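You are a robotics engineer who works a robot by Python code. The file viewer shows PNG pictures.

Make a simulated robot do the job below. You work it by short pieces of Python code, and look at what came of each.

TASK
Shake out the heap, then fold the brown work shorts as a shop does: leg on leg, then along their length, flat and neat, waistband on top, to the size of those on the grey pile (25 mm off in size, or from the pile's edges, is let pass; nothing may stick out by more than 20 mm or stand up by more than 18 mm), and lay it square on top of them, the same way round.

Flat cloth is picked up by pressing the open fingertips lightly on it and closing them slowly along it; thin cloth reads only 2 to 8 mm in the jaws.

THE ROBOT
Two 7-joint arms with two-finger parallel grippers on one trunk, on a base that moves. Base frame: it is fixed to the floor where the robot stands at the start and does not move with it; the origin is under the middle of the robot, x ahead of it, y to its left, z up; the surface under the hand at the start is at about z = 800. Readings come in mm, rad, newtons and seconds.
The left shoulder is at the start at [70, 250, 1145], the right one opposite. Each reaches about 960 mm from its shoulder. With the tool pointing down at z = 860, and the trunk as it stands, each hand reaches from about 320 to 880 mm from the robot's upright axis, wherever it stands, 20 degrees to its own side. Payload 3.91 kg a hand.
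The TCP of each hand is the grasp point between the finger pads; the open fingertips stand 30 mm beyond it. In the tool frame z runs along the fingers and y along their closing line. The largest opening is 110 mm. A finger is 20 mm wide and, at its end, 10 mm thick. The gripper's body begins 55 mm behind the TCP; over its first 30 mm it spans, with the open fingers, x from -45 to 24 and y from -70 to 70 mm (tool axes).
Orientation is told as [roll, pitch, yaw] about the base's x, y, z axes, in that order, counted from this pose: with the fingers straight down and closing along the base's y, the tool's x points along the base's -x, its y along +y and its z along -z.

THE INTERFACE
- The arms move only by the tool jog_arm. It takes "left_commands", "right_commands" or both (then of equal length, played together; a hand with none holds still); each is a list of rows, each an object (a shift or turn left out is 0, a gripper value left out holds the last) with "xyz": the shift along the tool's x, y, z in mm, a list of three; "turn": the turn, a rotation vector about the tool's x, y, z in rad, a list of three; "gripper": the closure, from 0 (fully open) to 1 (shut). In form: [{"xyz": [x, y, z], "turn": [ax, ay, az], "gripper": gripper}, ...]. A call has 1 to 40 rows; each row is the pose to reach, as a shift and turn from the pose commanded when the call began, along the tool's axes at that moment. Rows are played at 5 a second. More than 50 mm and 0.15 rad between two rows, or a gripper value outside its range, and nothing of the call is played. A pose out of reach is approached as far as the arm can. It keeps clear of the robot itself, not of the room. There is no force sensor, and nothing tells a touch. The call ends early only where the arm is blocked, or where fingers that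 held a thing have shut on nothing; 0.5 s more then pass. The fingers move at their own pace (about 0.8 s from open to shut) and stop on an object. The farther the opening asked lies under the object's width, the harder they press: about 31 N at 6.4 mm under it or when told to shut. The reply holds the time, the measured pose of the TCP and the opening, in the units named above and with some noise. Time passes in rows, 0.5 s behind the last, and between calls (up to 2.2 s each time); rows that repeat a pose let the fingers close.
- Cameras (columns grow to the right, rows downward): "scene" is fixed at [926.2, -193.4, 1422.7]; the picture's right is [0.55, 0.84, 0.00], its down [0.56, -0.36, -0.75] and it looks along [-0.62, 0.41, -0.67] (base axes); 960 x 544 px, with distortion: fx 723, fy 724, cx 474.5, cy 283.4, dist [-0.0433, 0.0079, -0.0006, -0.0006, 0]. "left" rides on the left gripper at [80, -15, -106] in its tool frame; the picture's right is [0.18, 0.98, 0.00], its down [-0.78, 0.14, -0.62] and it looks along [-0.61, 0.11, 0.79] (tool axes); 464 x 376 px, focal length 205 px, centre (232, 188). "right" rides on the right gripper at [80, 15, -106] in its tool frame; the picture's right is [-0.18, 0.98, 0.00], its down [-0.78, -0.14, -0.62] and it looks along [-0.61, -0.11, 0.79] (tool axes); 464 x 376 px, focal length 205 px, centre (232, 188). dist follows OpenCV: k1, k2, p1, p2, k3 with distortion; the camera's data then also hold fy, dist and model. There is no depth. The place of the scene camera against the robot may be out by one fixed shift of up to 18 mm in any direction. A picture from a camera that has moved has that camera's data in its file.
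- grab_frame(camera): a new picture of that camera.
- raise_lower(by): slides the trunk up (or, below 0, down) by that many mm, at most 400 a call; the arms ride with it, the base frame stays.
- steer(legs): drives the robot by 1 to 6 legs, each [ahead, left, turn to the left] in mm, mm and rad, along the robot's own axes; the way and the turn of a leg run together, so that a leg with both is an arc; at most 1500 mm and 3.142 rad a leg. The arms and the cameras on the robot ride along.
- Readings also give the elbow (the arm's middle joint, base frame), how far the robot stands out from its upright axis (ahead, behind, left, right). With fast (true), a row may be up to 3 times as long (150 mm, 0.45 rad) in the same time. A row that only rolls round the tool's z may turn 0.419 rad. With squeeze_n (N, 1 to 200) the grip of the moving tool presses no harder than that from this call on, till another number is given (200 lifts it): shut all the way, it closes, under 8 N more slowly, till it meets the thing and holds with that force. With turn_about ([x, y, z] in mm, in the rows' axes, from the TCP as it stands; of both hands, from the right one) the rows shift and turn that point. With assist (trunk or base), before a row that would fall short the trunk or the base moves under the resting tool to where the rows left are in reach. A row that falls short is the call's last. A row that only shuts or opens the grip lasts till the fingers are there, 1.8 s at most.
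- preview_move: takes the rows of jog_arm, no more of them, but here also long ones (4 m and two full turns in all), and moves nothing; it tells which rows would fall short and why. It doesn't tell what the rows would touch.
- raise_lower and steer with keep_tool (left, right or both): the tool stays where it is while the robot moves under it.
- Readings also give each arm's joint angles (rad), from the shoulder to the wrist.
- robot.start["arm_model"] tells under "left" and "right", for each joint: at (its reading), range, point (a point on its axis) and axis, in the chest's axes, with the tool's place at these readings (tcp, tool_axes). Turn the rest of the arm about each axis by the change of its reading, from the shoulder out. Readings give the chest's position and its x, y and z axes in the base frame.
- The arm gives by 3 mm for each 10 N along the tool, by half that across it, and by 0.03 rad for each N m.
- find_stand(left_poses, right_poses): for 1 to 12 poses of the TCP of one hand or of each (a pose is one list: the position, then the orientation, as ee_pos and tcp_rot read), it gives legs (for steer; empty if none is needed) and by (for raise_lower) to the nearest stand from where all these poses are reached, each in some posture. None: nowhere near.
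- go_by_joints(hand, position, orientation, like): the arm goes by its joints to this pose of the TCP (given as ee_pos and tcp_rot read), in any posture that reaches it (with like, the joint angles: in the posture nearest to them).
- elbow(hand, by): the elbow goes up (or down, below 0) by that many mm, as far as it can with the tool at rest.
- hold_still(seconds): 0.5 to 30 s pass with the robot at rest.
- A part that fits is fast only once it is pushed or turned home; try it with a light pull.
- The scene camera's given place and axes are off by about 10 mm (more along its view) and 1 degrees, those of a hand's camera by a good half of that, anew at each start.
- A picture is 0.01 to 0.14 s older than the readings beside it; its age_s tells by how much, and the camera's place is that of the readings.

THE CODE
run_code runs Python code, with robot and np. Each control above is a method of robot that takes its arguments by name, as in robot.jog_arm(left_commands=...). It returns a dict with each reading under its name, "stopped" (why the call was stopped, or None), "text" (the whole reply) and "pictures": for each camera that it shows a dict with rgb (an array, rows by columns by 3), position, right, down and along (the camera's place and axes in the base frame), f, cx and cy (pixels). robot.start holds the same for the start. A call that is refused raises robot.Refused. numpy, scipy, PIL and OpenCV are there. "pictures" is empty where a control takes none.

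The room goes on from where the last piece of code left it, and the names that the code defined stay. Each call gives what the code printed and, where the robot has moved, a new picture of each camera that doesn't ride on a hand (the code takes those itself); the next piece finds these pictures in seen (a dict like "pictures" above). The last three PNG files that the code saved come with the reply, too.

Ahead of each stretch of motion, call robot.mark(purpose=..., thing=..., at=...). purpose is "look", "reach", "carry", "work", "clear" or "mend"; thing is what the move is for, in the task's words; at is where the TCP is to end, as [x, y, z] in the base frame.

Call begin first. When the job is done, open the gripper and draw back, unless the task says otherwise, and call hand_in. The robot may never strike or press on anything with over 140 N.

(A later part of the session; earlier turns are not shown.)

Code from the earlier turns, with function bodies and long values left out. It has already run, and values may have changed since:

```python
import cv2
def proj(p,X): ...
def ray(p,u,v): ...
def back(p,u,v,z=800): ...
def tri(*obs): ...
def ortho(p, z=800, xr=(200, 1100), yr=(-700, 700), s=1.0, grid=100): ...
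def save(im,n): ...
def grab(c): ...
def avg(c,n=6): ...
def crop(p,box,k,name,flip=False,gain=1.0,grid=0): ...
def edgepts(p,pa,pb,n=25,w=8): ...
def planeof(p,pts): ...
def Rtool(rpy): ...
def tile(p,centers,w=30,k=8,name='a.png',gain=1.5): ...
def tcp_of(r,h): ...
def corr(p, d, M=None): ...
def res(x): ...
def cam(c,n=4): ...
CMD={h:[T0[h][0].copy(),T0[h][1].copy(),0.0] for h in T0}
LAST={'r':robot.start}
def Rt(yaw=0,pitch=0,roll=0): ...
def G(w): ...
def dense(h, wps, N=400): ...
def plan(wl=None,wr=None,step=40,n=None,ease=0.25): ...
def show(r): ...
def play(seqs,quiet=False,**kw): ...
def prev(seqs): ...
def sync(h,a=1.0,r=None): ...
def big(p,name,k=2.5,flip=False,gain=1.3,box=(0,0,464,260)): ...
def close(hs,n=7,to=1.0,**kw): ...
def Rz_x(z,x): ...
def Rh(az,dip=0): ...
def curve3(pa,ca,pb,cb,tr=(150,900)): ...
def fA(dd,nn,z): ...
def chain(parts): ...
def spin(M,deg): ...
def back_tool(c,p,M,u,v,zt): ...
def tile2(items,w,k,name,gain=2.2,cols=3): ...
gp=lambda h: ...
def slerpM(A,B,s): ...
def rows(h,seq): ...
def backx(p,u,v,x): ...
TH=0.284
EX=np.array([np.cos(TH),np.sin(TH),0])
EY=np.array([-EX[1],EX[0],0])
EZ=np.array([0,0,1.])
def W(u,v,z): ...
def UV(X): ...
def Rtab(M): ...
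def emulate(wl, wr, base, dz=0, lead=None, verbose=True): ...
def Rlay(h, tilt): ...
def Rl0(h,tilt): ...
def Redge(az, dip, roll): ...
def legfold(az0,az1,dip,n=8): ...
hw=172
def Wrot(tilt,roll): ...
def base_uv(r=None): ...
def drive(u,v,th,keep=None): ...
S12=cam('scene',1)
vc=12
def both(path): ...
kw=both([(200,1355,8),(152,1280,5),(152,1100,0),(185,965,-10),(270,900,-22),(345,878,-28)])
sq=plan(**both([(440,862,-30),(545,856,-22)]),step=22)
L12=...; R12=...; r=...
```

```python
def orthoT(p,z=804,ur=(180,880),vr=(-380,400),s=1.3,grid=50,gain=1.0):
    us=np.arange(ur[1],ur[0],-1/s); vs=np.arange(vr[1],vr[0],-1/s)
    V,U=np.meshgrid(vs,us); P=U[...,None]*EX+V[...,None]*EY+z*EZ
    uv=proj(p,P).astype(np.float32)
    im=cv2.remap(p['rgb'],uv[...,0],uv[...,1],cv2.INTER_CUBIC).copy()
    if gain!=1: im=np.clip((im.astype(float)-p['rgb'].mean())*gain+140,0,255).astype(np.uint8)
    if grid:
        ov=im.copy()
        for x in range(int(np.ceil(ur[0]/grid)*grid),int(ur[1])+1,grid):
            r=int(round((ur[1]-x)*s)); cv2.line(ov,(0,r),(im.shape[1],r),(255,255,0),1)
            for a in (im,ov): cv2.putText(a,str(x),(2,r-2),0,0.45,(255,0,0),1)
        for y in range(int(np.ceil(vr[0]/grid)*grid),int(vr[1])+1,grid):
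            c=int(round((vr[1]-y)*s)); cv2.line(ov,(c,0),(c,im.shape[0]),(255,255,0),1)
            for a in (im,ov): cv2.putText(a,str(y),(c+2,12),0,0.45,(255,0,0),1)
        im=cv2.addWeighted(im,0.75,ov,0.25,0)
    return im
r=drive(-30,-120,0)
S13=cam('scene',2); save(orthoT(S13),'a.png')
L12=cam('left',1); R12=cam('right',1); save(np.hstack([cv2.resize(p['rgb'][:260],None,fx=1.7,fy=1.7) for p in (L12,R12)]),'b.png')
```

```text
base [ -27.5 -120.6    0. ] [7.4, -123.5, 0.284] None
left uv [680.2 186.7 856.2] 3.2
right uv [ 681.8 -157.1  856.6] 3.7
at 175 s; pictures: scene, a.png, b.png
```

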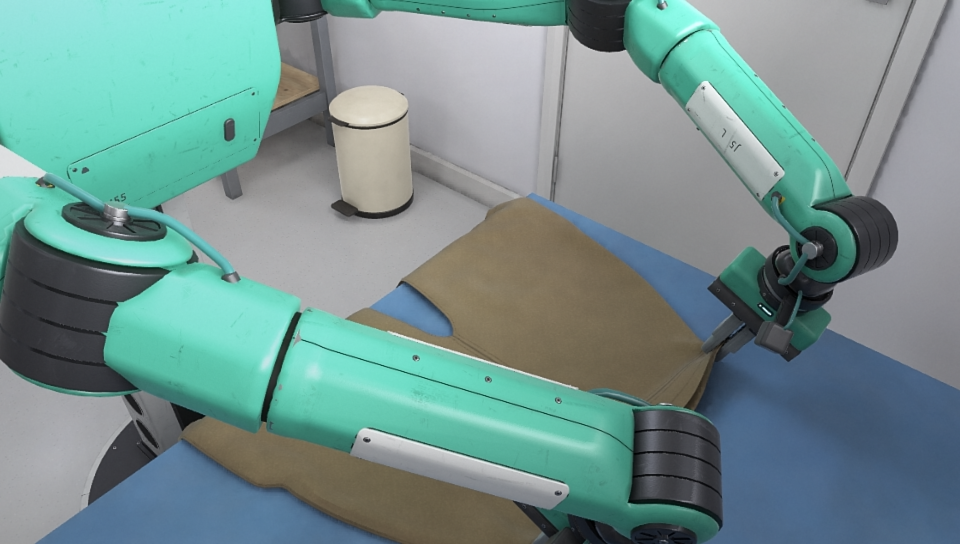

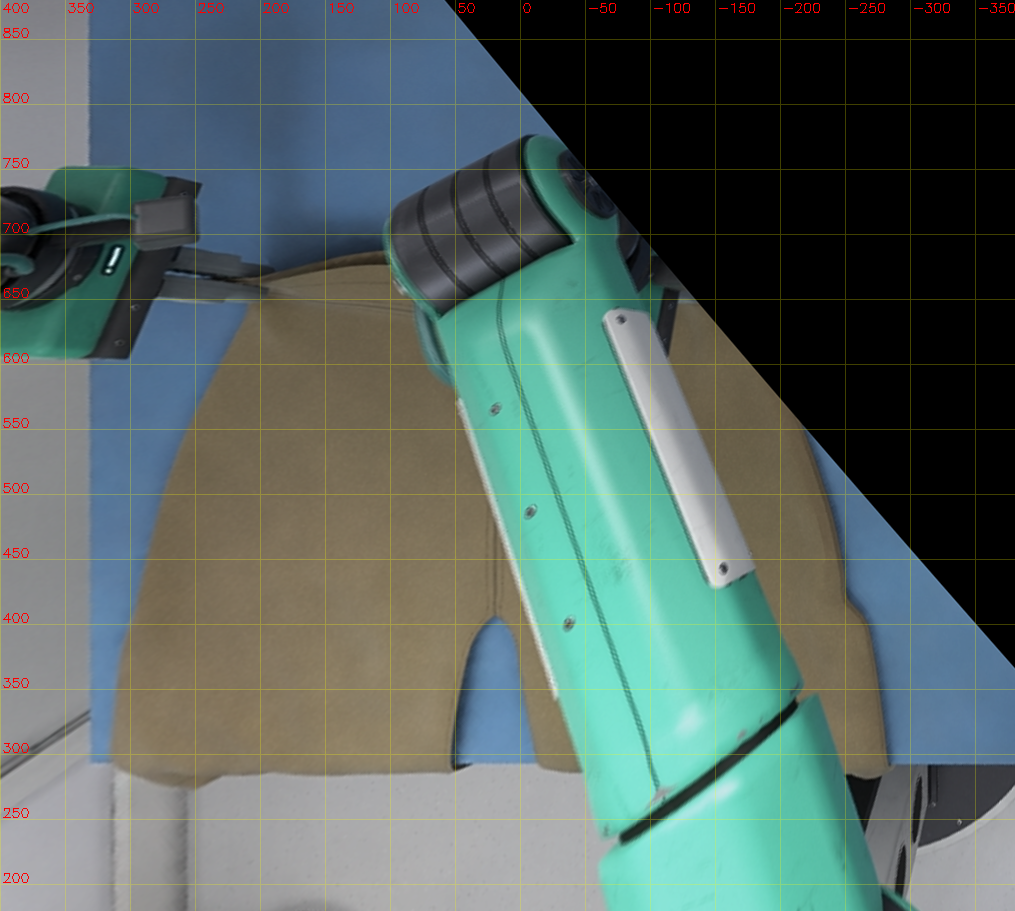

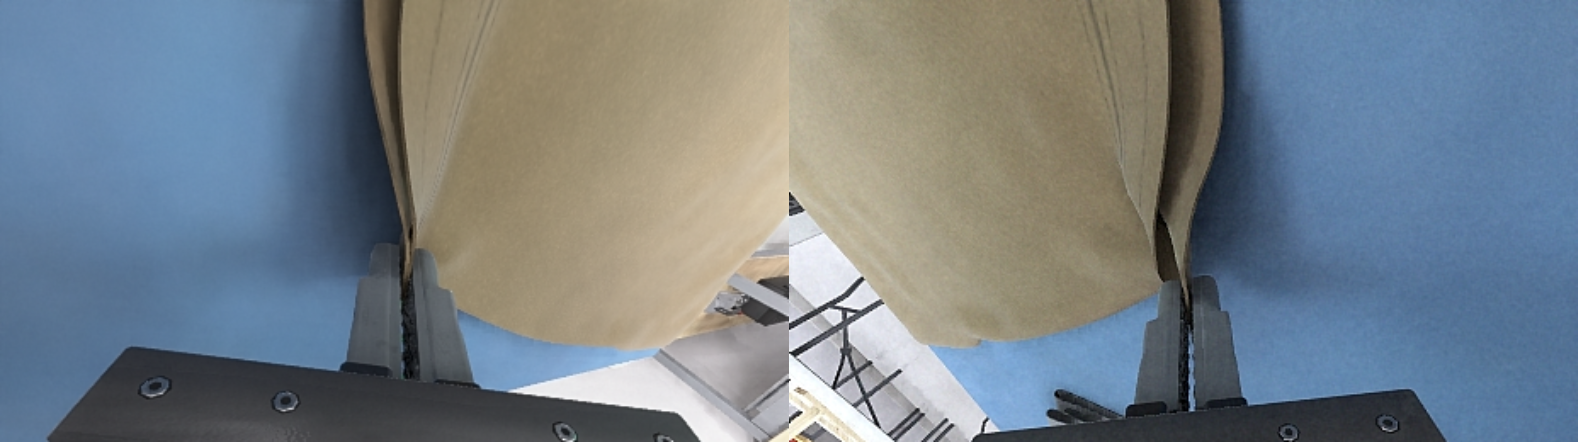

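```python
vc=14.8
sq=plan(**both([(700,848,-17),(717,839,-14)]),n=6); r=prev(sq)
if 'every row' in r['text']:
    r=play(sq)
    S13=cam('scene',3); save(orthoT(S13,gain=1.5),'a.png')
    L12=cam('left',2); R12=cam('right',2); save(np.hstack([cv2.resize(p['rgb'][:260],None,fx=1.7,fy=1.7) for p in (L12,R12)]),'b.png')
    tile2([(R12,(225,165)),(S13,(200,440)),(S13,(500,220))],45,6,'c.png',gain=1.8)
```

```text
every row is in reach
left [634.7 377.3 839.5] [ 13.9   0.3 106.3] w 3.2 err [-1.2 -2.9  0.5] [-0.004 -0.004  0.001] q [ 1.58  0.42 -2.04  0.8  -1.15  1.48 -1.27]
right [732.   49.5 841.5] [-14.4  -0.1 -73.5] w 3.7 err [-0.3 -0.5  2.5] [-0.004  0.006  0.004] q [ 1.55 -0.08 -2.14  0.51 -0.95  1.5  -1.07]
t 176.7 stopped None chest [12.0, -120.9, 1142.7]
at 177 s; pictures: scene, a.png, b.png, c.png
```

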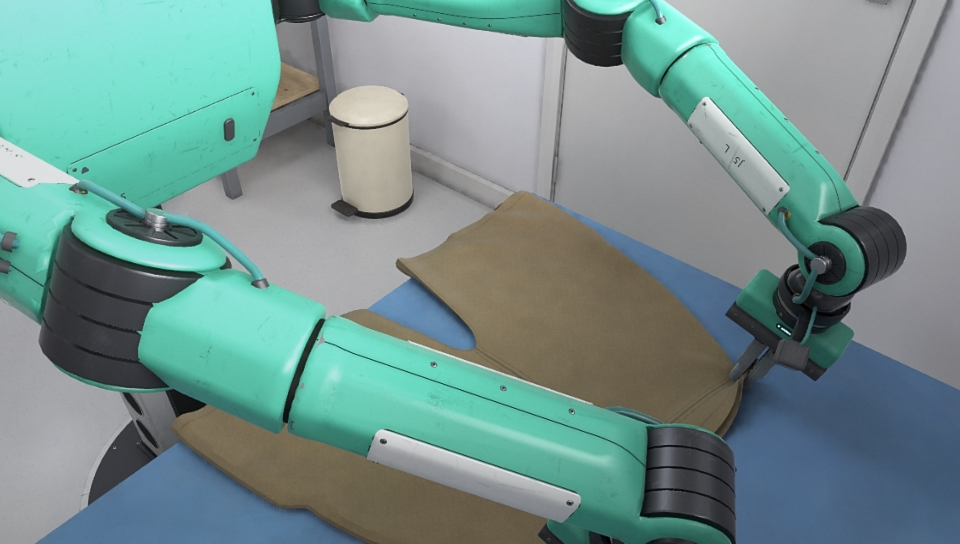

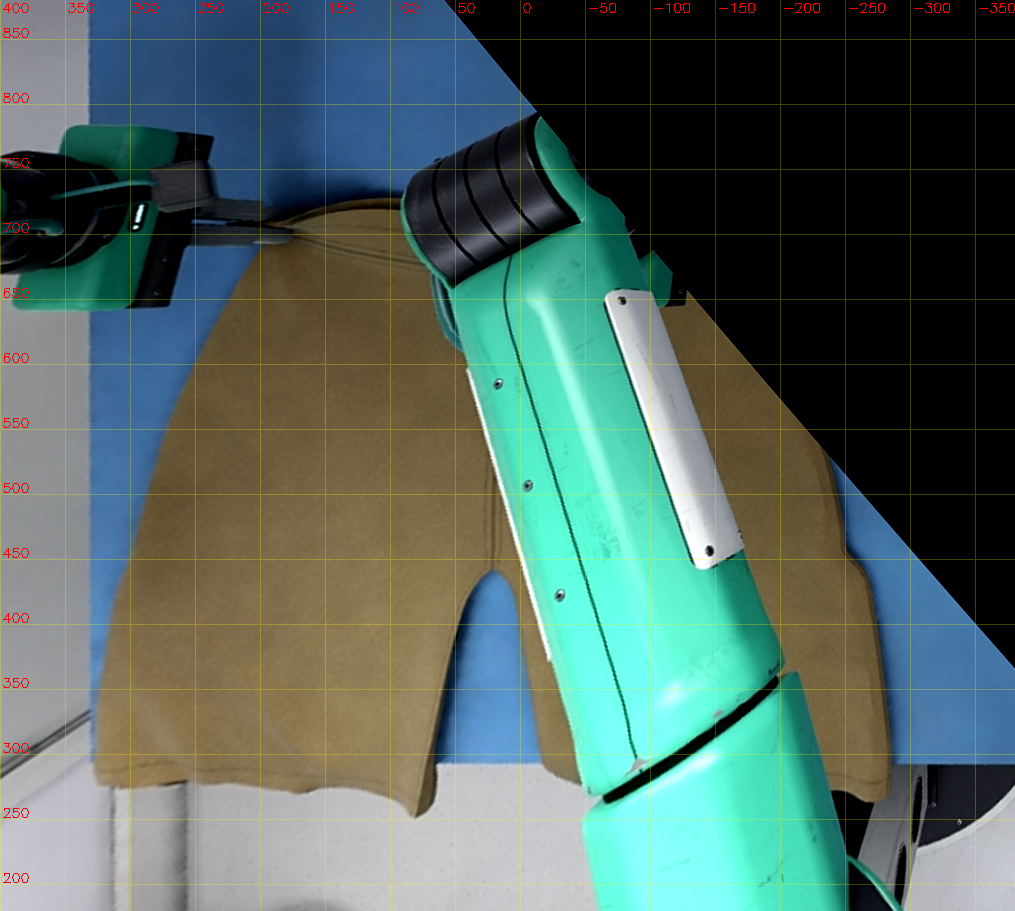

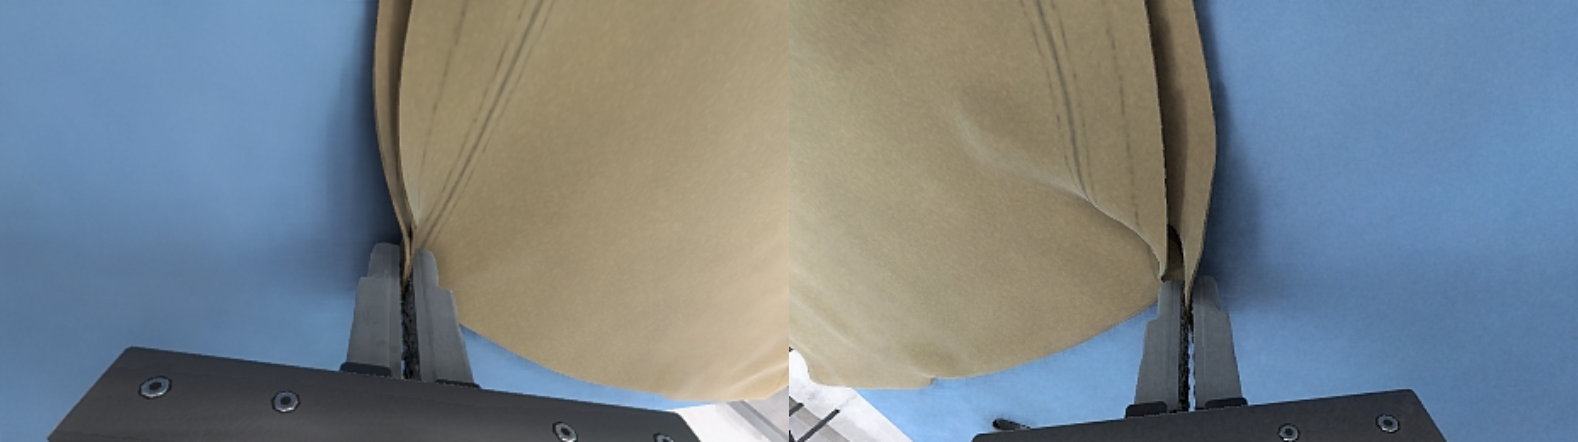

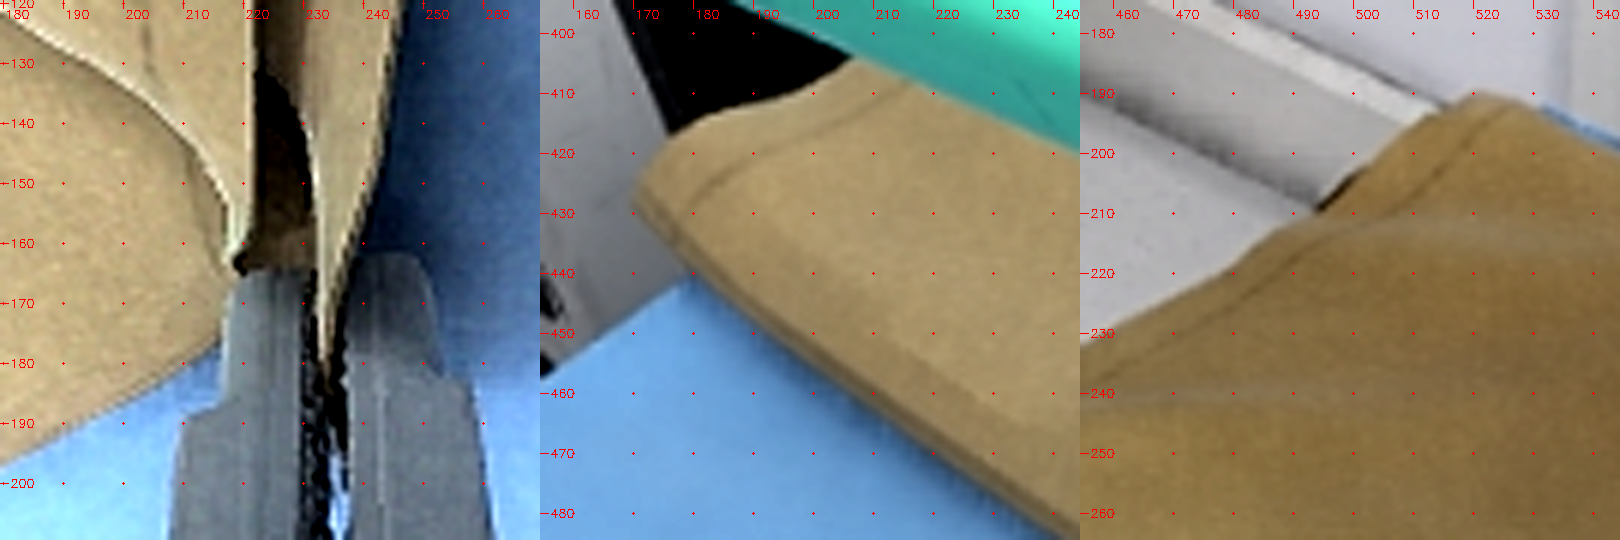

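```python
Wp=UV(CMD['right'][0]); print(Wp)
def Wpose(tip,tilt,roll):
    M=Wrot(tilt,roll); return (W(*tip)-30*M[:,2],M)
tipW=UV(CMD['right'][0]+30*CMD['right'][1][:,2]); print('tipW',tipW)
def Hpose(tip,az,dip,roll):
    M=Redge(az,dip,roll); return (W(*tip)-30*M[:,2],M)
for base,tl in (((-100,-170,0),12),((-100,-200,0),15),((-80,-200,0),12)):
  for az0,dip in ((-20,33),(-10,35)):
    wl=[(W(650,170,950),Rlay('left',0)),Hpose((430,-100,900),az0,60,90),Hpose((290,-230,860),az0,45,90),Hpose((245,-255,825),az0,dip,90),Hpose((287,-268,802),az0,dip,90),Hpose((287,-235,900),az0,48,50),Hpose((287,-150,980),-10,62,0)]
    wr=[Wpose(tipW,tl,0)]*5+[Wpose((tipW[0],-148,855),tl,40),Wpose((tipW[0],-128,890),tl,90)]
    print('ph1',base,az0,dip,emulate(wl,wr,base,0)[:330])
for base,tl in (((-100,130,0),12),((-100,170,0),12),((-70,130,0),5)):
  for az1,dip in ((15,40),(0,45)):
    dv=base[1]+170
    wl=[(W(650,170+dv,950),Rlay('left',0)),Hpose((430,-100+dv,950),-20,60,60),Hpose((287,-150+dv,980),-10,62,0),Hpose((287,260,900),az1/2,50,-50),Hpose((287,310,812),az1,dip,-90)]
    wr=[Wpose((tipW[0],-128+dv,890),tl,40),Wpose((tipW[0],-128+dv,890),tl,90),Wpose((tipW[0],-128+dv,890),tl,90),Wpose((tipW[0],185,855),tl,140),Wpose((tipW[0],190,815),tl,180)]
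    print('ph3',base,az1,dip,emulate(wl,wr,base,0)[:330])
```

```text
[ 717.  -157.2  839. ]
tipW [ 709.742 -157.2    809.891]
ph1 (-100, -170, 0) -20 33 left hand would fall short: row 4 (row 4: the arm would meet the robot's body; short by 27.0 mm and 0.087 rad; another posture of the arm reaches the last pose; with assist the robot looks for a place from which the rows are in reach)
ph1 (-100, -170, 0) -10 35 left hand would fall short: row 4 (row 4: the arm would meet the robot's body; short by 32.0 mm and 0.087 rad; another posture of the arm reaches the last pose; with assist the robot looks for a place from which the rows are in reach)
ph1 (-100, -200, 0) -20 33 left hand would fall short: row 4 (row 4: the arm would meet the robot's body; short by 27.0 mm and 0.087 rad; another posture of the arm reaches the last pose; with assist the robot looks for a place from which the rows are in reach)
ph1 (-100, -200, 0) -10 35 left hand would fall short: row 4 (row 4: the arm would meet the robot's body; short by 31.0 mm and 0.087 rad; another posture of the arm reaches the last pose; with assist the robot looks for a place from which the rows are in reach)
ph1 (-80, -200, 0) -20 33 left hand would fall short: row 4, 5, 7 (row 4: the arm would meet the robot's body; short by 45.0 mm and 0.14 rad; the last pose is in reach with the trunk moved by -50.0 mm; with assist the robot looks for a place from which the rows are in reach)
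ph1 (-80, -200, 0) -10 35 left hand would fall short: row 4, 5, 6, 7 (row 4: the arm would meet the robot's body; short by 50.0 mm and 0.122 rad; the last pose is in reach with the trunk moved by -50.0 mm; with assist the robot looks for a place from which the rows are in reach)
ph3 (-100, 130, 0) 15 40 left hand would fall short: row 4, 5 (row 4: joint 4 at its end (1 is at the shoulder); short by 104.0 mm and 0.89 rad; the last pose is in reach with the trunk moved by 50.0 mm; with assist the robot looks for a place from which the rows are in reach)
ph3 (-100, 130, 0) 0 45 left hand would fall short: row 4, 5 (row 4: joint 4 at its end (1 is at the shoulder); short by 107.0 mm and 0.838 rad; the last pose is in reach with the trunk moved by 50.0 mm; with assist the robot looks for a place from which the rows are in reach)
ph3 (-100, 170, 0) 15 40 left hand would fall short: row 4, 5 (row 4: joint 4 at its end (1 is at the shoulder); short by 71.0 mm and 0.785 rad; another posture of the arm reaches the last pose; with assist the robot looks for a place from which the rows are in reach)
ph3 (-100, 170, 0) 0 45 left hand would fall short: row 4, 5 (row 4: joint 4 at its end (1 is at the shoulder); short by 75.0 mm and 0.733 rad; the last pose is in reach with the trunk moved by 50.0 mm; with assist the robot looks for a place from which the rows are in reach)
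ph3 (-70, 130, 0) 15 40 left hand would fall short: row 4, 5 (row 4: joint 4 at its end (1 is at the shoulder); short by 129.0 mm and 1.117 rad; the last pose is in reach with the trunk moved by 50.0 mm; with assist the robot looks for a place from which the rows are in reach)
ph3 (-70, 130, 0) 0 45 left hand would fall short: row 4, 5 (row 4: joint 4 at its end (1 is at the shoulder); short by 132.0 mm and 1.012 rad; the last pose is in reach with the trunk moved by 100.0 mm; with assist the robot looks for a place from which the rows are in reach)
at 177 s; pictures: scene
```

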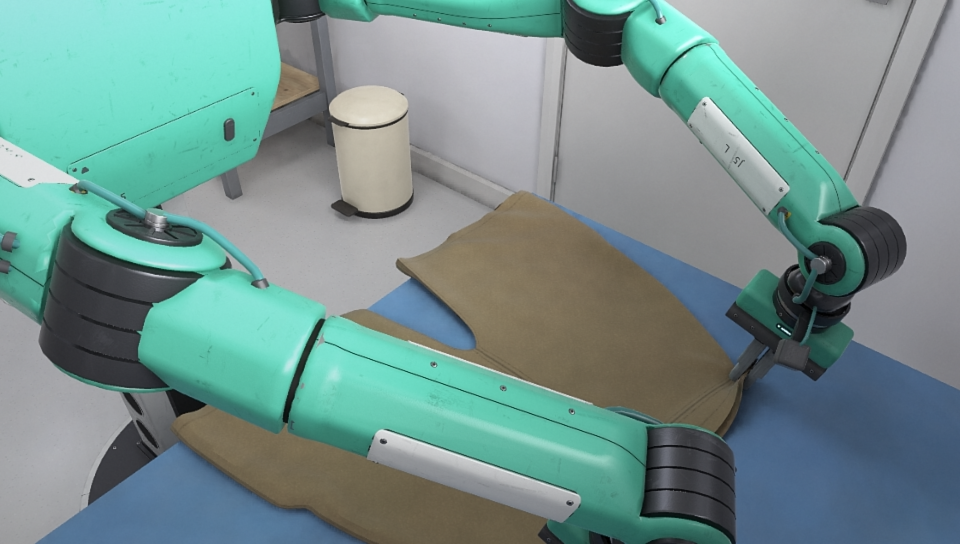

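```python
def short(t): 
    return 'OK' if 'every row' in t else ' | '.join(l[:150] for l in t.split('\n'))
for base,tl in (((-150,-170,0),27),((-150,-200,0),30),((-170,-170,0),33)):
  for az0,dip in ((-20,33),):
    wl=[(W(600,170,950),Rlay('left',10)),Hpose((430,-100,900),az0,60,90),Hpose((290,-230,860),az0,45,90),Hpose((250,-255,825),az0,dip,90),Hpose((287,-268,802),az0,dip,90),Hpose((287,-235,900),az0,45,50),Hpose((287,-150,980),-10,55,0)]
    wr=[Wpose(tipW,tl,0)]*5+[Wpose((tipW[0],-148,855),tl,40),Wpose((tipW[0],-128,890),tl,90)]
    print('ph1',base,az0,dip,short(emulate(wl,wr,base,0)))
for base,tl in (((-150,170,0),27),((-150,210,0),25),((-150,250,0),22),((-170,200,0),30),((-170,250,0),28)):
  for az1,dip in ((10,40),(0,45)):
    dv=min(base[1]+170,340)
    wl=[(W(600,170+base[1]+170,950),Rlay('left',10)),Hpose((430,-100+dv,950),-20,60,60),Hpose((287,-150+dv,980),-10,55,0),Hpose((287,260,900),az1/2,50,-50),Hpose((287,310,812),az1,dip,-90),Hpose((250,305,835),az1,dip,-90)]
    wr=[Wpose((tipW[0],-128+dv,890),tl,40),Wpose((tipW[0],-128+dv,890),tl,90),Wpose((tipW[0],-128+dv,890),tl,90),Wpose((tipW[0],185,855),tl,140),Wpose((tipW[0],190,815),tl,180),Wpose((tipW[0]+25,190,820),tl+5,180)]
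    print('ph3',base,az1,dip,short(emulate(wl,wr,base,0)))
```

```text
ph1 (-150, -170, 0) -20 33 OK
ph1 (-150, -200, 0) -20 33 OK
ph1 (-170, -170, 0) -20 33 OK
ph3 (-150, 170, 0) 10 40 left hand would fall short: row 5, 6 (row 5: joint 4, 5, 7 at its end (1 is at the shoulder); short by 53.0 mm and 0.436 rad; the last pose is in reac
ph3 (-150, 170, 0) 0 45 left hand would fall short: row 5, 6 (row 5: joint 4, 5, 7 at its end (1 is at the shoulder); short by 36.0 mm and 0.244 rad; the last pose is in reac
ph3 (-150, 210, 0) 10 40 left hand would fall short: row 5, 6 (row 5: joint 5, 6, 7 at its end (1 is at the shoulder); short by 53.0 mm and 0.436 rad; another posture of the a
ph3 (-150, 210, 0) 0 45 left hand would fall short: row 5, 6 (row 5: joint 5, 7 at its end (1 is at the shoulder); short by 36.0 mm and 0.244 rad; the last pose is in reach w
ph3 (-150, 250, 0) 10 40 left hand would fall short: row 5, 6 (row 5: joint 6, 7 at its end (1 is at the shoulder); short by 67.0 mm and 0.559 rad; another posture of the arm 
ph3 (-150, 250, 0) 0 45 left hand would fall short: row 5, 6 (row 5: joint 5, 7 at its end (1 is at the shoulder); short by 36.0 mm and 0.244 rad; another posture of the arm 
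ph3 (-170, 200, 0) 10 40 left hand would fall short: row 5, 6 (row 5: joint 5, 7 at its end (1 is at the shoulder); short by 49.0 mm and 0.401 rad; another posture of the arm 
ph3 (-170, 200, 0) 0 45 left hand would fall short: row 5, 6 (row 5: joint 5, 7 at its end (1 is at the shoulder); short by 31.0 mm and 0.209 rad; another posture of the arm 
ph3 (-170, 250, 0) 10 40 left hand would fall short: row 5, 6 (row 5: joint 5, 6, 7 at its end (1 is at the shoulder); short by 50.0 mm and 0.401 rad; another posture of the a
ph3 (-170, 250, 0) 0 45 left hand would fall short: row 5, 6 (row 5: joint 5, 7 at its end (1 is at the shoulder); short by 32.0 mm and 0.227 rad; another posture of the arm
at 177 s; pictures: scene
```

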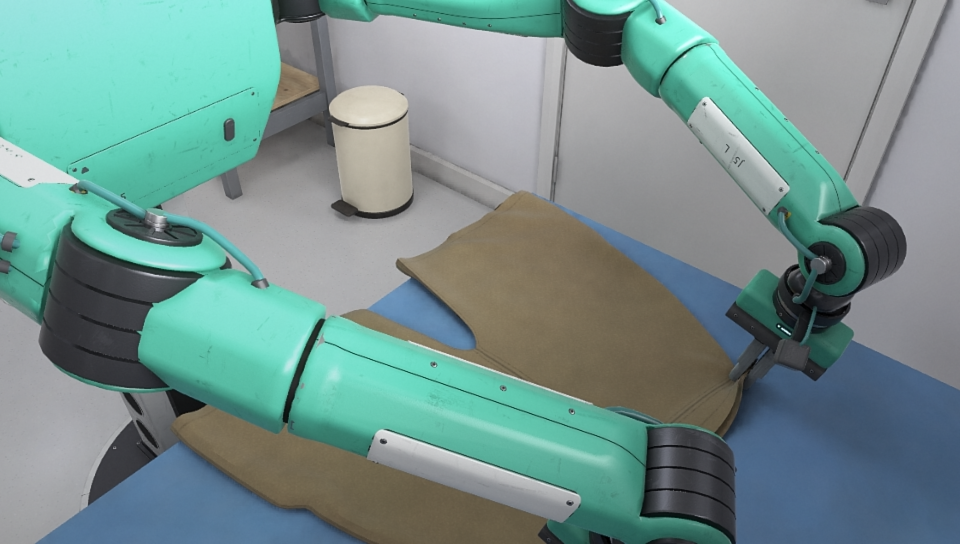

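```python
for base,tl in (((-150,-125,0),27),((-160,-125,0),28),((-160,-145,0),30)):
    az0,dip=-20,33
    wl=[(W(600,170,950),Rlay('left',10)),Hpose((430,-100,900),az0,60,90),Hpose((290,-230,860),az0,45,90),Hpose((250,-255,825),az0,dip,90),Hpose((287,-268,802),az0,dip,90),Hpose((287,-235,900),az0,45,50),Hpose((287,-130,1000),-10,55,0)]
    wr=[Wpose(tipW,tl,0)]*5+[Wpose((tipW[0],-148,855),tl,40),Wpose((tipW[0],-128,890),tl,90)]
    print('ph1',base,short(emulate(wl,wr,base,0)))
    b2=(base[0],base[1]+285,0); dv=285
    for az1,dip,ro in ((0,55,-72),(-5,50,-75),(5,62,-72)):
        wl=[(W(600,170+dv,950),Rlay('left',10)),Hpose((430,-100+dv,950),-20,60,60),Hpose((287,-130+dv,1000),-10,55,0),Hpose((287,260,910),az1/2,57,-45),Hpose((287,310,815),az1,dip,ro),Hpose((262,305,850),az1,dip,ro)]
        wr=[Wpose((tipW[0],-128+dv,890),tl,40),Wpose((tipW[0],-128+dv,890),tl,90),Wpose((tipW[0],-128+dv,890),tl,90),Wpose((tipW[0],185,855),tl,140),Wpose((tipW[0],190,815),tl+3,180),Wpose((tipW[0]+25,190,820),tl+12,180)]
        print('   ph3',b2,az1,dip,ro,short(emulate(wl,wr,b2,0)))
```

```text
ph1 (-150, -125, 0) OK
   ph3 (-150, 160, 0) 0 55 -72 left hand would fall short: row 6 (row 6: joint 4, 7 at its end (1 is at the shoulder); short by 20.0 mm and 0.0 rad; the last pose is in reach with t
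   ph3 (-150, 160, 0) -5 50 -75 left hand would fall short: row 6 (row 6: joint 4, 5, 7 at its end (1 is at the shoulder); short by 32.0 mm and 0.0 rad; the last pose is in reach wit
   ph3 (-150, 160, 0) 5 62 -72 OK
ph1 (-160, -125, 0) OK
   ph3 (-160, 160, 0) 0 55 -72 left hand would fall short: row 6 (row 6: joint 4, 7 at its end (1 is at the shoulder); short by 9.0 mm and 0.0 rad; the last pose is in reach with th
   ph3 (-160, 160, 0) -5 50 -75 left hand would fall short: row 6 (row 6: joint 4 at its end (1 is at the shoulder); short by 23.0 mm and 0.0 rad; the last pose is in reach with the 
   ph3 (-160, 160, 0) 5 62 -72 OK
ph1 (-160, -145, 0) OK
   ph3 (-160, 140, 0) 0 55 -72 left hand would fall short: row 6 (row 6: joint 4 at its end (1 is at the shoulder); short by 18.0 mm and 0.0 rad; the last pose is in reach with the 
   ph3 (-160, 140, 0) -5 50 -75 left hand would fall short: row 6 (row 6: joint 4, 5 at its end (1 is at the shoulder); short by 30.0 mm and 0.0 rad; the last pose is in reach with t
   ph3 (-160, 140, 0) 5 62 -72 OK
at 177 s; pictures: scene
```

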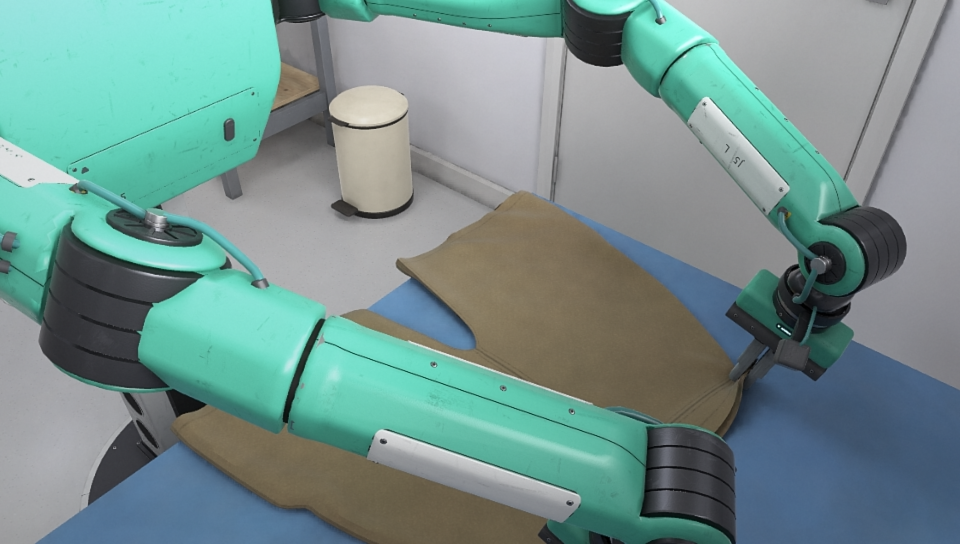

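```python
pl=UV(CMD['left'][0]+30*CMD['left'][1][:,2]); print(pl)
def Lpose(tip,tilt,g): 
    M=Rlay('left',tilt); return (W(*tip)-30*M[:,2],M,g)
wl=[Lpose((pl[0]+5,pl[1],pl[2]),-14,G(14)),Lpose((pl[0]+15,pl[1],pl[2]+1),-12,G(34)),Lpose((pl[0]+27,pl[1],pl[2]+4),-8,G(40)),Lpose((pl[0]+36,pl[1],pl[2]+16),-4,G(44)),Lpose((pl[0]+38,pl[1],pl[2]+45),0,G(46))]
robot.mark(purpose='clear',thing='left waistband corner of the brown work shorts',at=[float(a) for a in wl[-1][0]])
seq={'left':wl}; r=prev(seq)
tipW2=np.array([tipW[0]-5,tipW[1],814])
if 'every row' in r['text']:
    r=play(seq,quiet=True)
    sq=plan(wl=[(W(700,175,960),Rlay('left',8)),Hpose((600,60,930),-20,65,90)],wr=[Wpose((tipW+tipW2)/2,7,0),Wpose(tipW2,28,0)]); r=prev(sq)
    if 'every row' in r['text']:
        robot.mark(purpose='reach',thing='right hem corner of the brown work shorts',at=[float(a) for a in W(262,-258,818)])
        r=play(sq)
        S13=cam('scene',3); save(orthoT(S13,gain=1.5),'a.png')
        L12=cam('left',2); R12=cam('right',2); save(np.hstack([cv2.resize(p['rgb'][:260],None,fx=1.7,fy=1.7) for p in (L12,R12)]),'b.png')
```

```text
[709.742 186.8   809.891]
every row is in reach
every row is in reach
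left [544.5 224.7 957.9] [-24.9   0.3  86.3] w 46.8 err [-2.  -1.8  0.7] [-0.005  0.002  0.   ] q [ 1.96  0.76 -2.1   1.95 -1.75  0.94 -0.66]
right [706.4  40.3 841.8] [ 27.4  -0.2 -73.6] w 3.7 err [-0.6 -2.3  1.3] [-0.007  0.009  0.003] q [ 1.74  0.21 -2.19  1.43 -1.85  0.88 -0.14]
t 182.0 stopped None chest [11.7, -121.1, 1143.1]
at 182 s; pictures: scene, a.png, b.png
```

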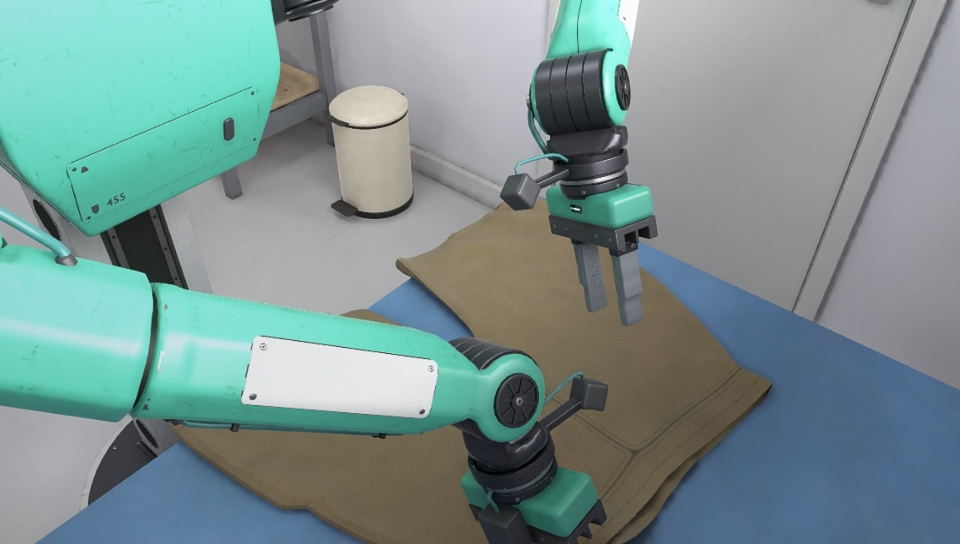

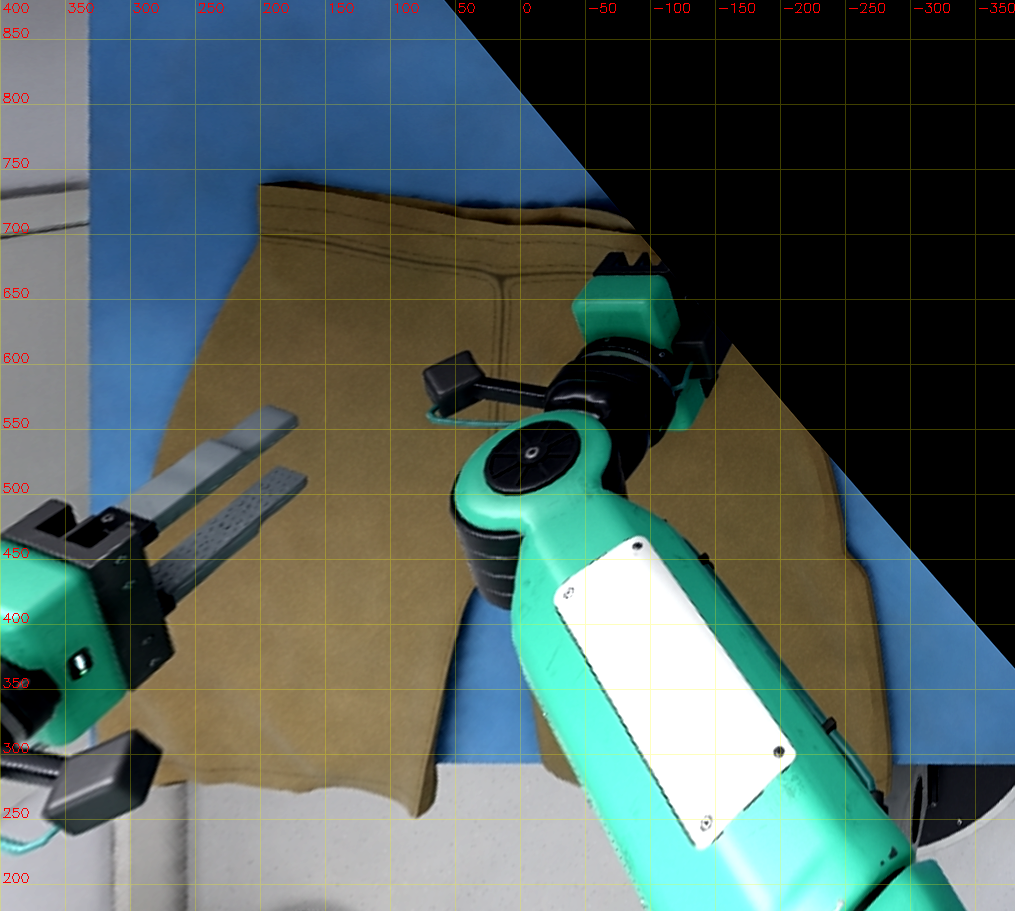

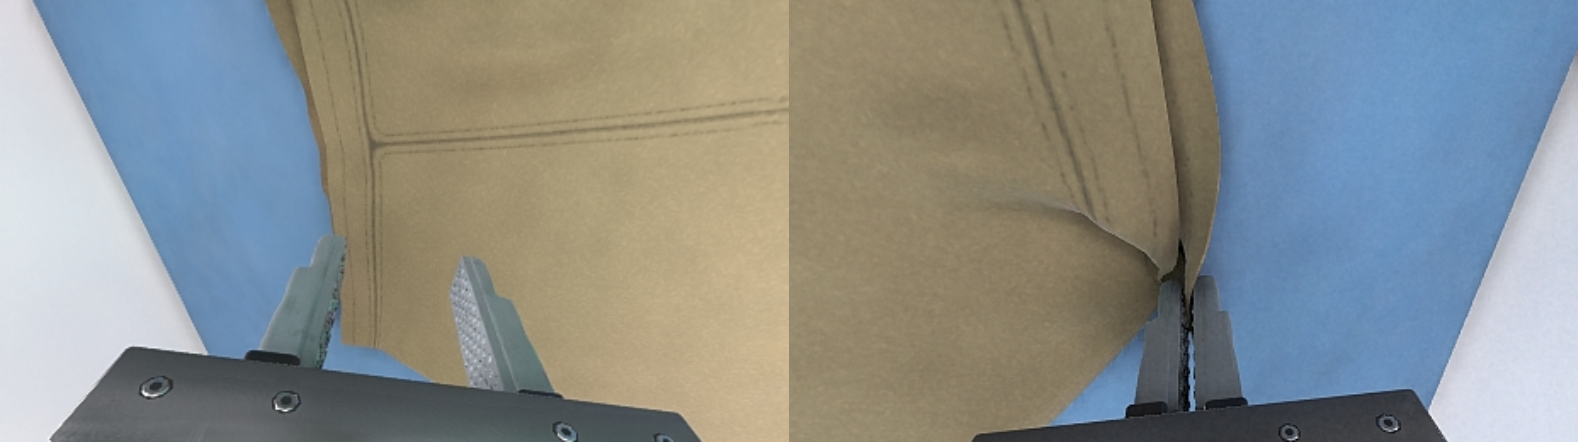

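```python
r=drive(-160,-125,0,keep='right'); print(r['text'][:200]); show(r)
print(UV(CMD['right'][0]+30*CMD['right'][1][:,2]))
wl=[Hpose((370,-90,900),-20,58,90)+(G(48),),Hpose((290,-215,865),-20,43,90)+(G(50),),Hpose((248,-252,833),-20,33,90)+(G(50),)]
sq=plan(wl=wl); r=prev(sq)
if 'every row' in r['text']:
    r=play(sq)
    L14=cam('left',3); S14=cam('scene',3); big(L14,'b.png',k=2.5,gain=1.3); save(orthoT(S14,gain=1.5),'a.png')
```

```text
base [-161.6 -128.8    0.2] [-119.0, -168.9, 0.288] None
left uv [457.4  59.6 956.7] 46.8
right uv [ 693.  -157.   839.8] 3.7
t: 185.3
left_ee_pos: [420.4, 183.5, 957.4]
left_tcp_rot: [-0.435, 0.005, 1.506]
left_grip_width: 46.8
left_joint angles: [1.96, 0.756, -2.096, 1.95, -1.752, 0.939, -0.66]
left_elbow: [77.9, 425.9, 12
left [420.4 183.5 957.4] [-24.9   0.3  86.3] w 46.8 err [-2.  -1.8  0.7] [-0.005  0.002  0.   ] q [ 1.96  0.76 -2.1   1.95 -1.75  0.94 -0.66]
right [708.6  41.1 841.1] [ 27.4  -0.2 -73.5] w 3.7 err [-0.6 -2.3  1.3] [-0.007  0.009  0.003] q [ 1.55  0.02 -2.05  0.74 -1.6   0.89 -0.71]
t 185.3 stopped None chest [-112.4, -162.0, 1143.0]
[ 707.076 -157.033  813.3  ]
every row is in reach
left [ 281.2 -172.9  851.3] [-57.    0.2  86.5] w 49.7 err [-2.4 -2.1  2. ] [-0.004  0.     0.004] q [ 1.54 -0.16 -2.14  2.16 -2.78  1.7   0.64]
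right [708.4  39.6 841.4] [ 27.5  -0.2 -73.6] w 3.7 err [-0.8 -3.8  1.6] [-0.005  0.007  0.001] q [ 1.56  0.02 -2.05  0.74 -1.6   0.89 -0.71]
t 189.2 stopped None chest [-112.3, -163.7, 1142.9]
at 189 s; pictures: scene, b.png, a.png
```

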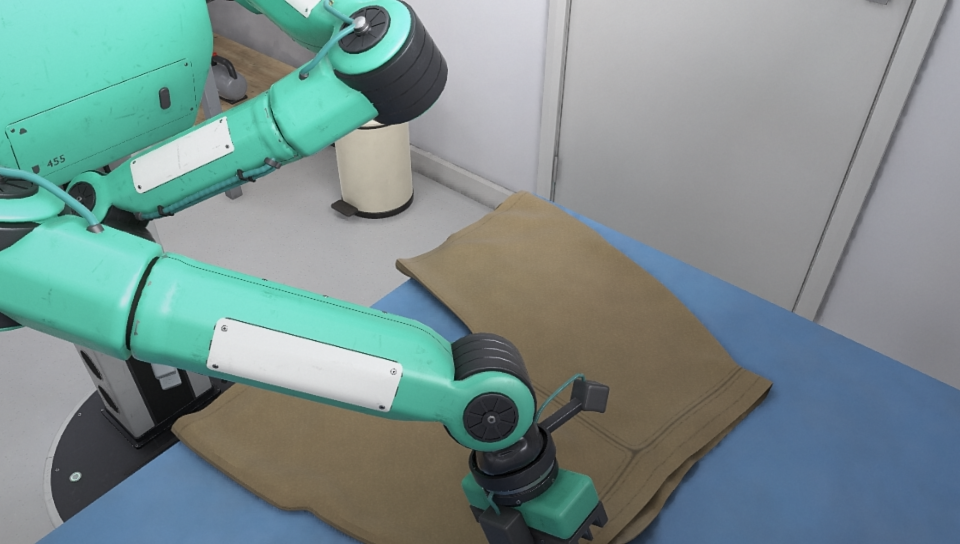

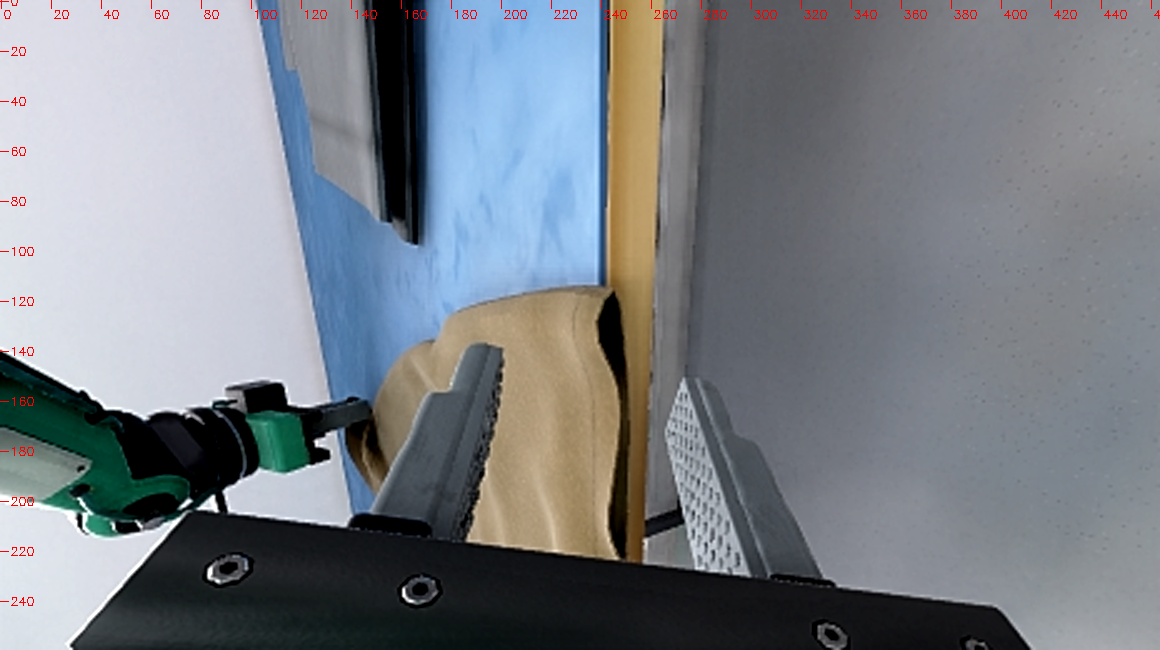

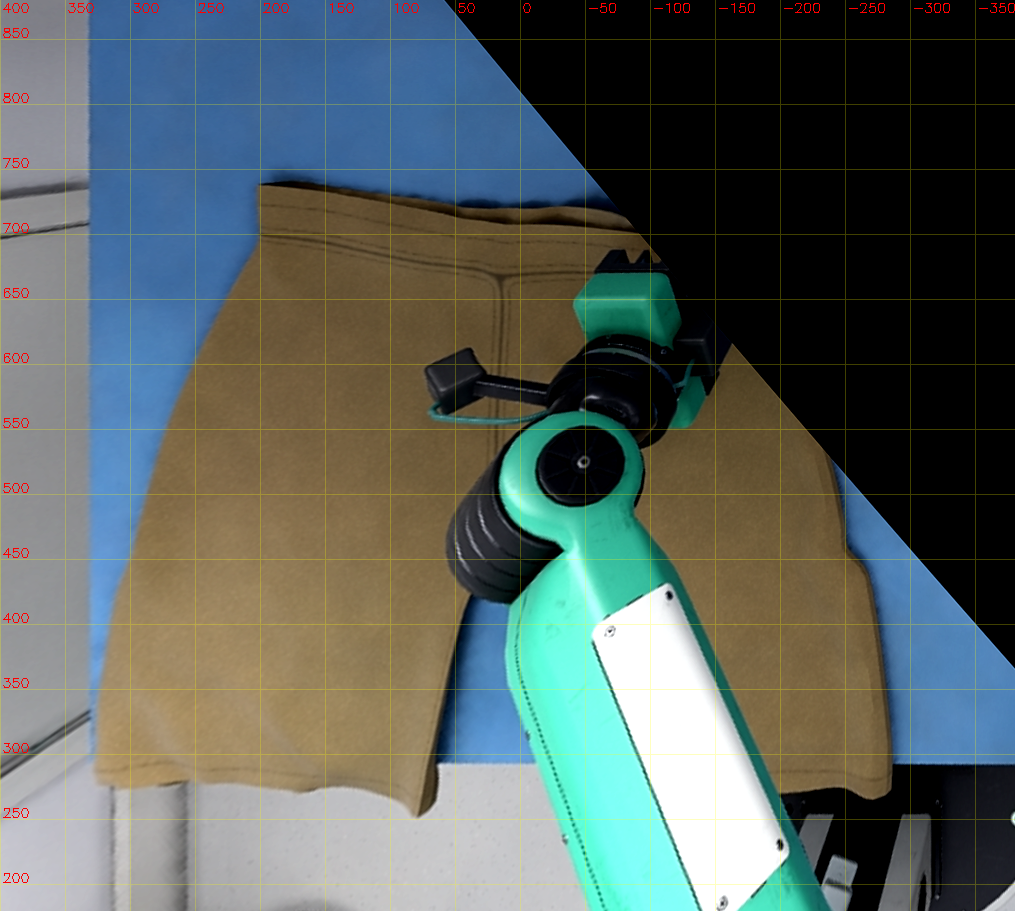

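```python
tile2([(L14,(235,135)),(S14,(190,425))],35,9,'a.png',gain=1.6,cols=2)
X,e=tri((L14,244,115),(S14,170.5,428)); print(UV(X),e)
X,e=tri((L14,238,128),(S14,180,413)); print(UV(X),e)
for q in [(239,20),(238.7,100),(242.5,100),(264,20),(262,100)]: print(q,[UV(back(L14,*q,z)).round(1) for z in (801,797,771)])
for q in [(245,140),(248,170),(239,130),(246,170)]: print(q,[UV(back(L14,*q,z)).round(1) for z in (803,812)])
print(UV(L14['position']))
```

```text
[ 271.79  -282.358  805.185] [array([ 0.4, -2.4]), array([ 1.6, -1.2])]
[ 269.659 -269.46   813.717] [array([-0.2,  1.2]), array([-0.7,  0.6])]
(239, 20) [array([ 285.5, -350.5,  801. ]), array([ 291. , -352.7,  797. ]), array([ 326.6, -366.9,  771. ])]
(238.7, 100) [array([ 285.8, -292.6,  801. ]), array([ 291.3, -292.8,  797. ]), array([ 327.1, -294.2,  771. ])]
(242.5, 100) [array([ 280.2, -292.4,  801. ]), array([ 285.5, -292.6,  797. ]), array([ 320. , -293.9,  771. ])]
(264, 20) [array([ 256.2, -342.5,  801. ]), array([ 260.6, -344.4,  797. ]), array([ 289.8, -356.8,  771. ])]
(262, 100) [array([ 255. , -291.6,  801. ]), array([ 259.5, -291.8,  797. ]), array([ 288.4, -292.9,  771. ])]
(245, 140) [array([ 273.4, -259.1,  803. ]), array([ 261.8, -261.3,  812. ])]
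(248, 170) [array([ 268.4, -232.3,  803. ]), array([ 257.1, -236.6,  812. ])]
(239, 130) [array([ 282.6, -267.1,  803. ]), array([ 270.2, -268.7,  812. ])]
(246, 170) [array([ 271.3, -231.6,  803. ]), array([ 259.9, -235.9,  812. ])]
[ 124.802 -286.56   918.117]
at 189 s; pictures: a.png
```

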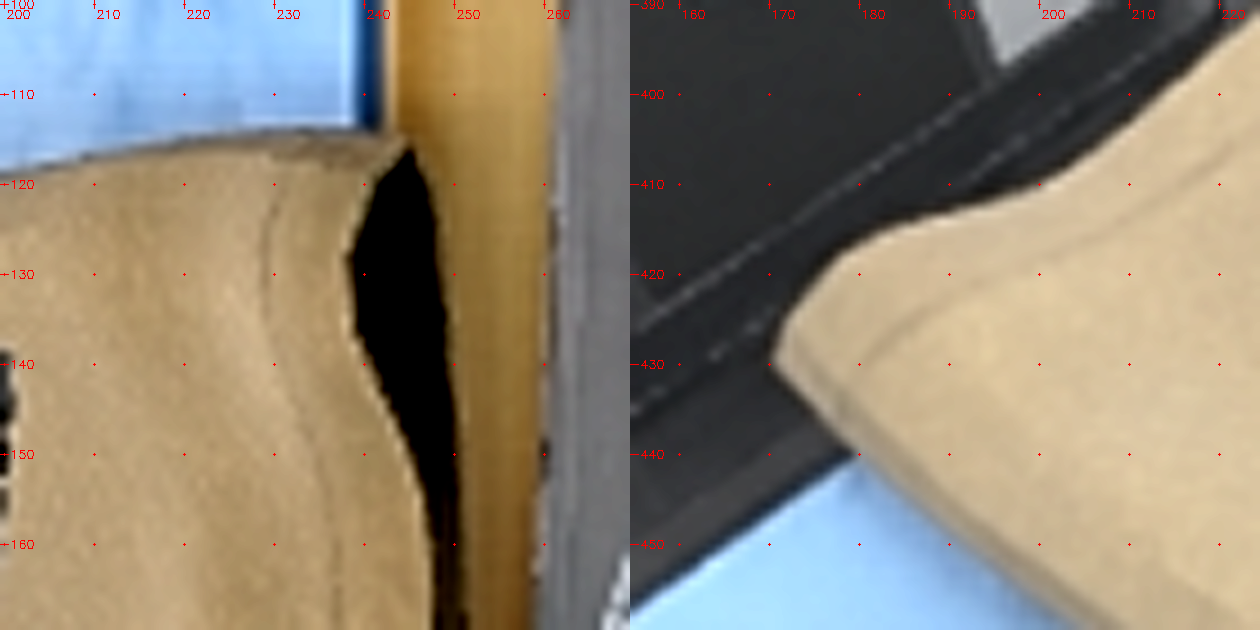

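```python
off=CMD['left'][0]-np.array(LAST['r']['left_ee_pos']); print(UV(off))
az0,dip=-18,31
Mh=Redge(az0,dip,90); up=Mh[:,1] if Mh[2,1]>0 else -Mh[:,1]
def Hlow(low,w):   # pose by the lower finger's inner tip edge
    return (W(*low)+up*w/2-30*Mh[:,2]+off,Mh,G(w))
seq=[Hlow((255,-254,797),48),Hlow((270,-261,788),46),Hlow((279,-265,785),44),Hlow((281.5,-266,787),38),Hlow((282,-266,793),28),Hlow((282,-266,799),18),Hlow((283,-266,805),9)]
last=Hlow((284,-266,808),4); seq+=[(last[0],Mh,1.0)]*3
r=prev({'left':seq})
if 'every row' in r['text']:
    r=play({'left':seq})
    L15=cam('left',3); tile(L15,[(235,150)],w=60,k=6,name='a.png',gain=1.3)
```

```text
[ 2.868  1.371 -1.961]
every row is in reach
left [ 322.6 -175.1  825.2] [-58.6   0.2  88.4] w 2.8 err [-2.3 -2.2  2. ] [-0.004  0.007  0.002] q [ 1.51 -0.16 -2.18  2.03 -2.83  1.62  0.64]
right [708.4  39.6 841.4] [ 27.5  -0.2 -73.6] w 3.7 err [-0.8 -3.8  1.6] [-0.005  0.007  0.001] q [ 1.56  0.02 -2.05  0.74 -1.6   0.89 -0.71]
t 191.8 stopped None chest [-112.2, -163.8, 1142.9]
at 192 s; pictures: scene, a.png
```

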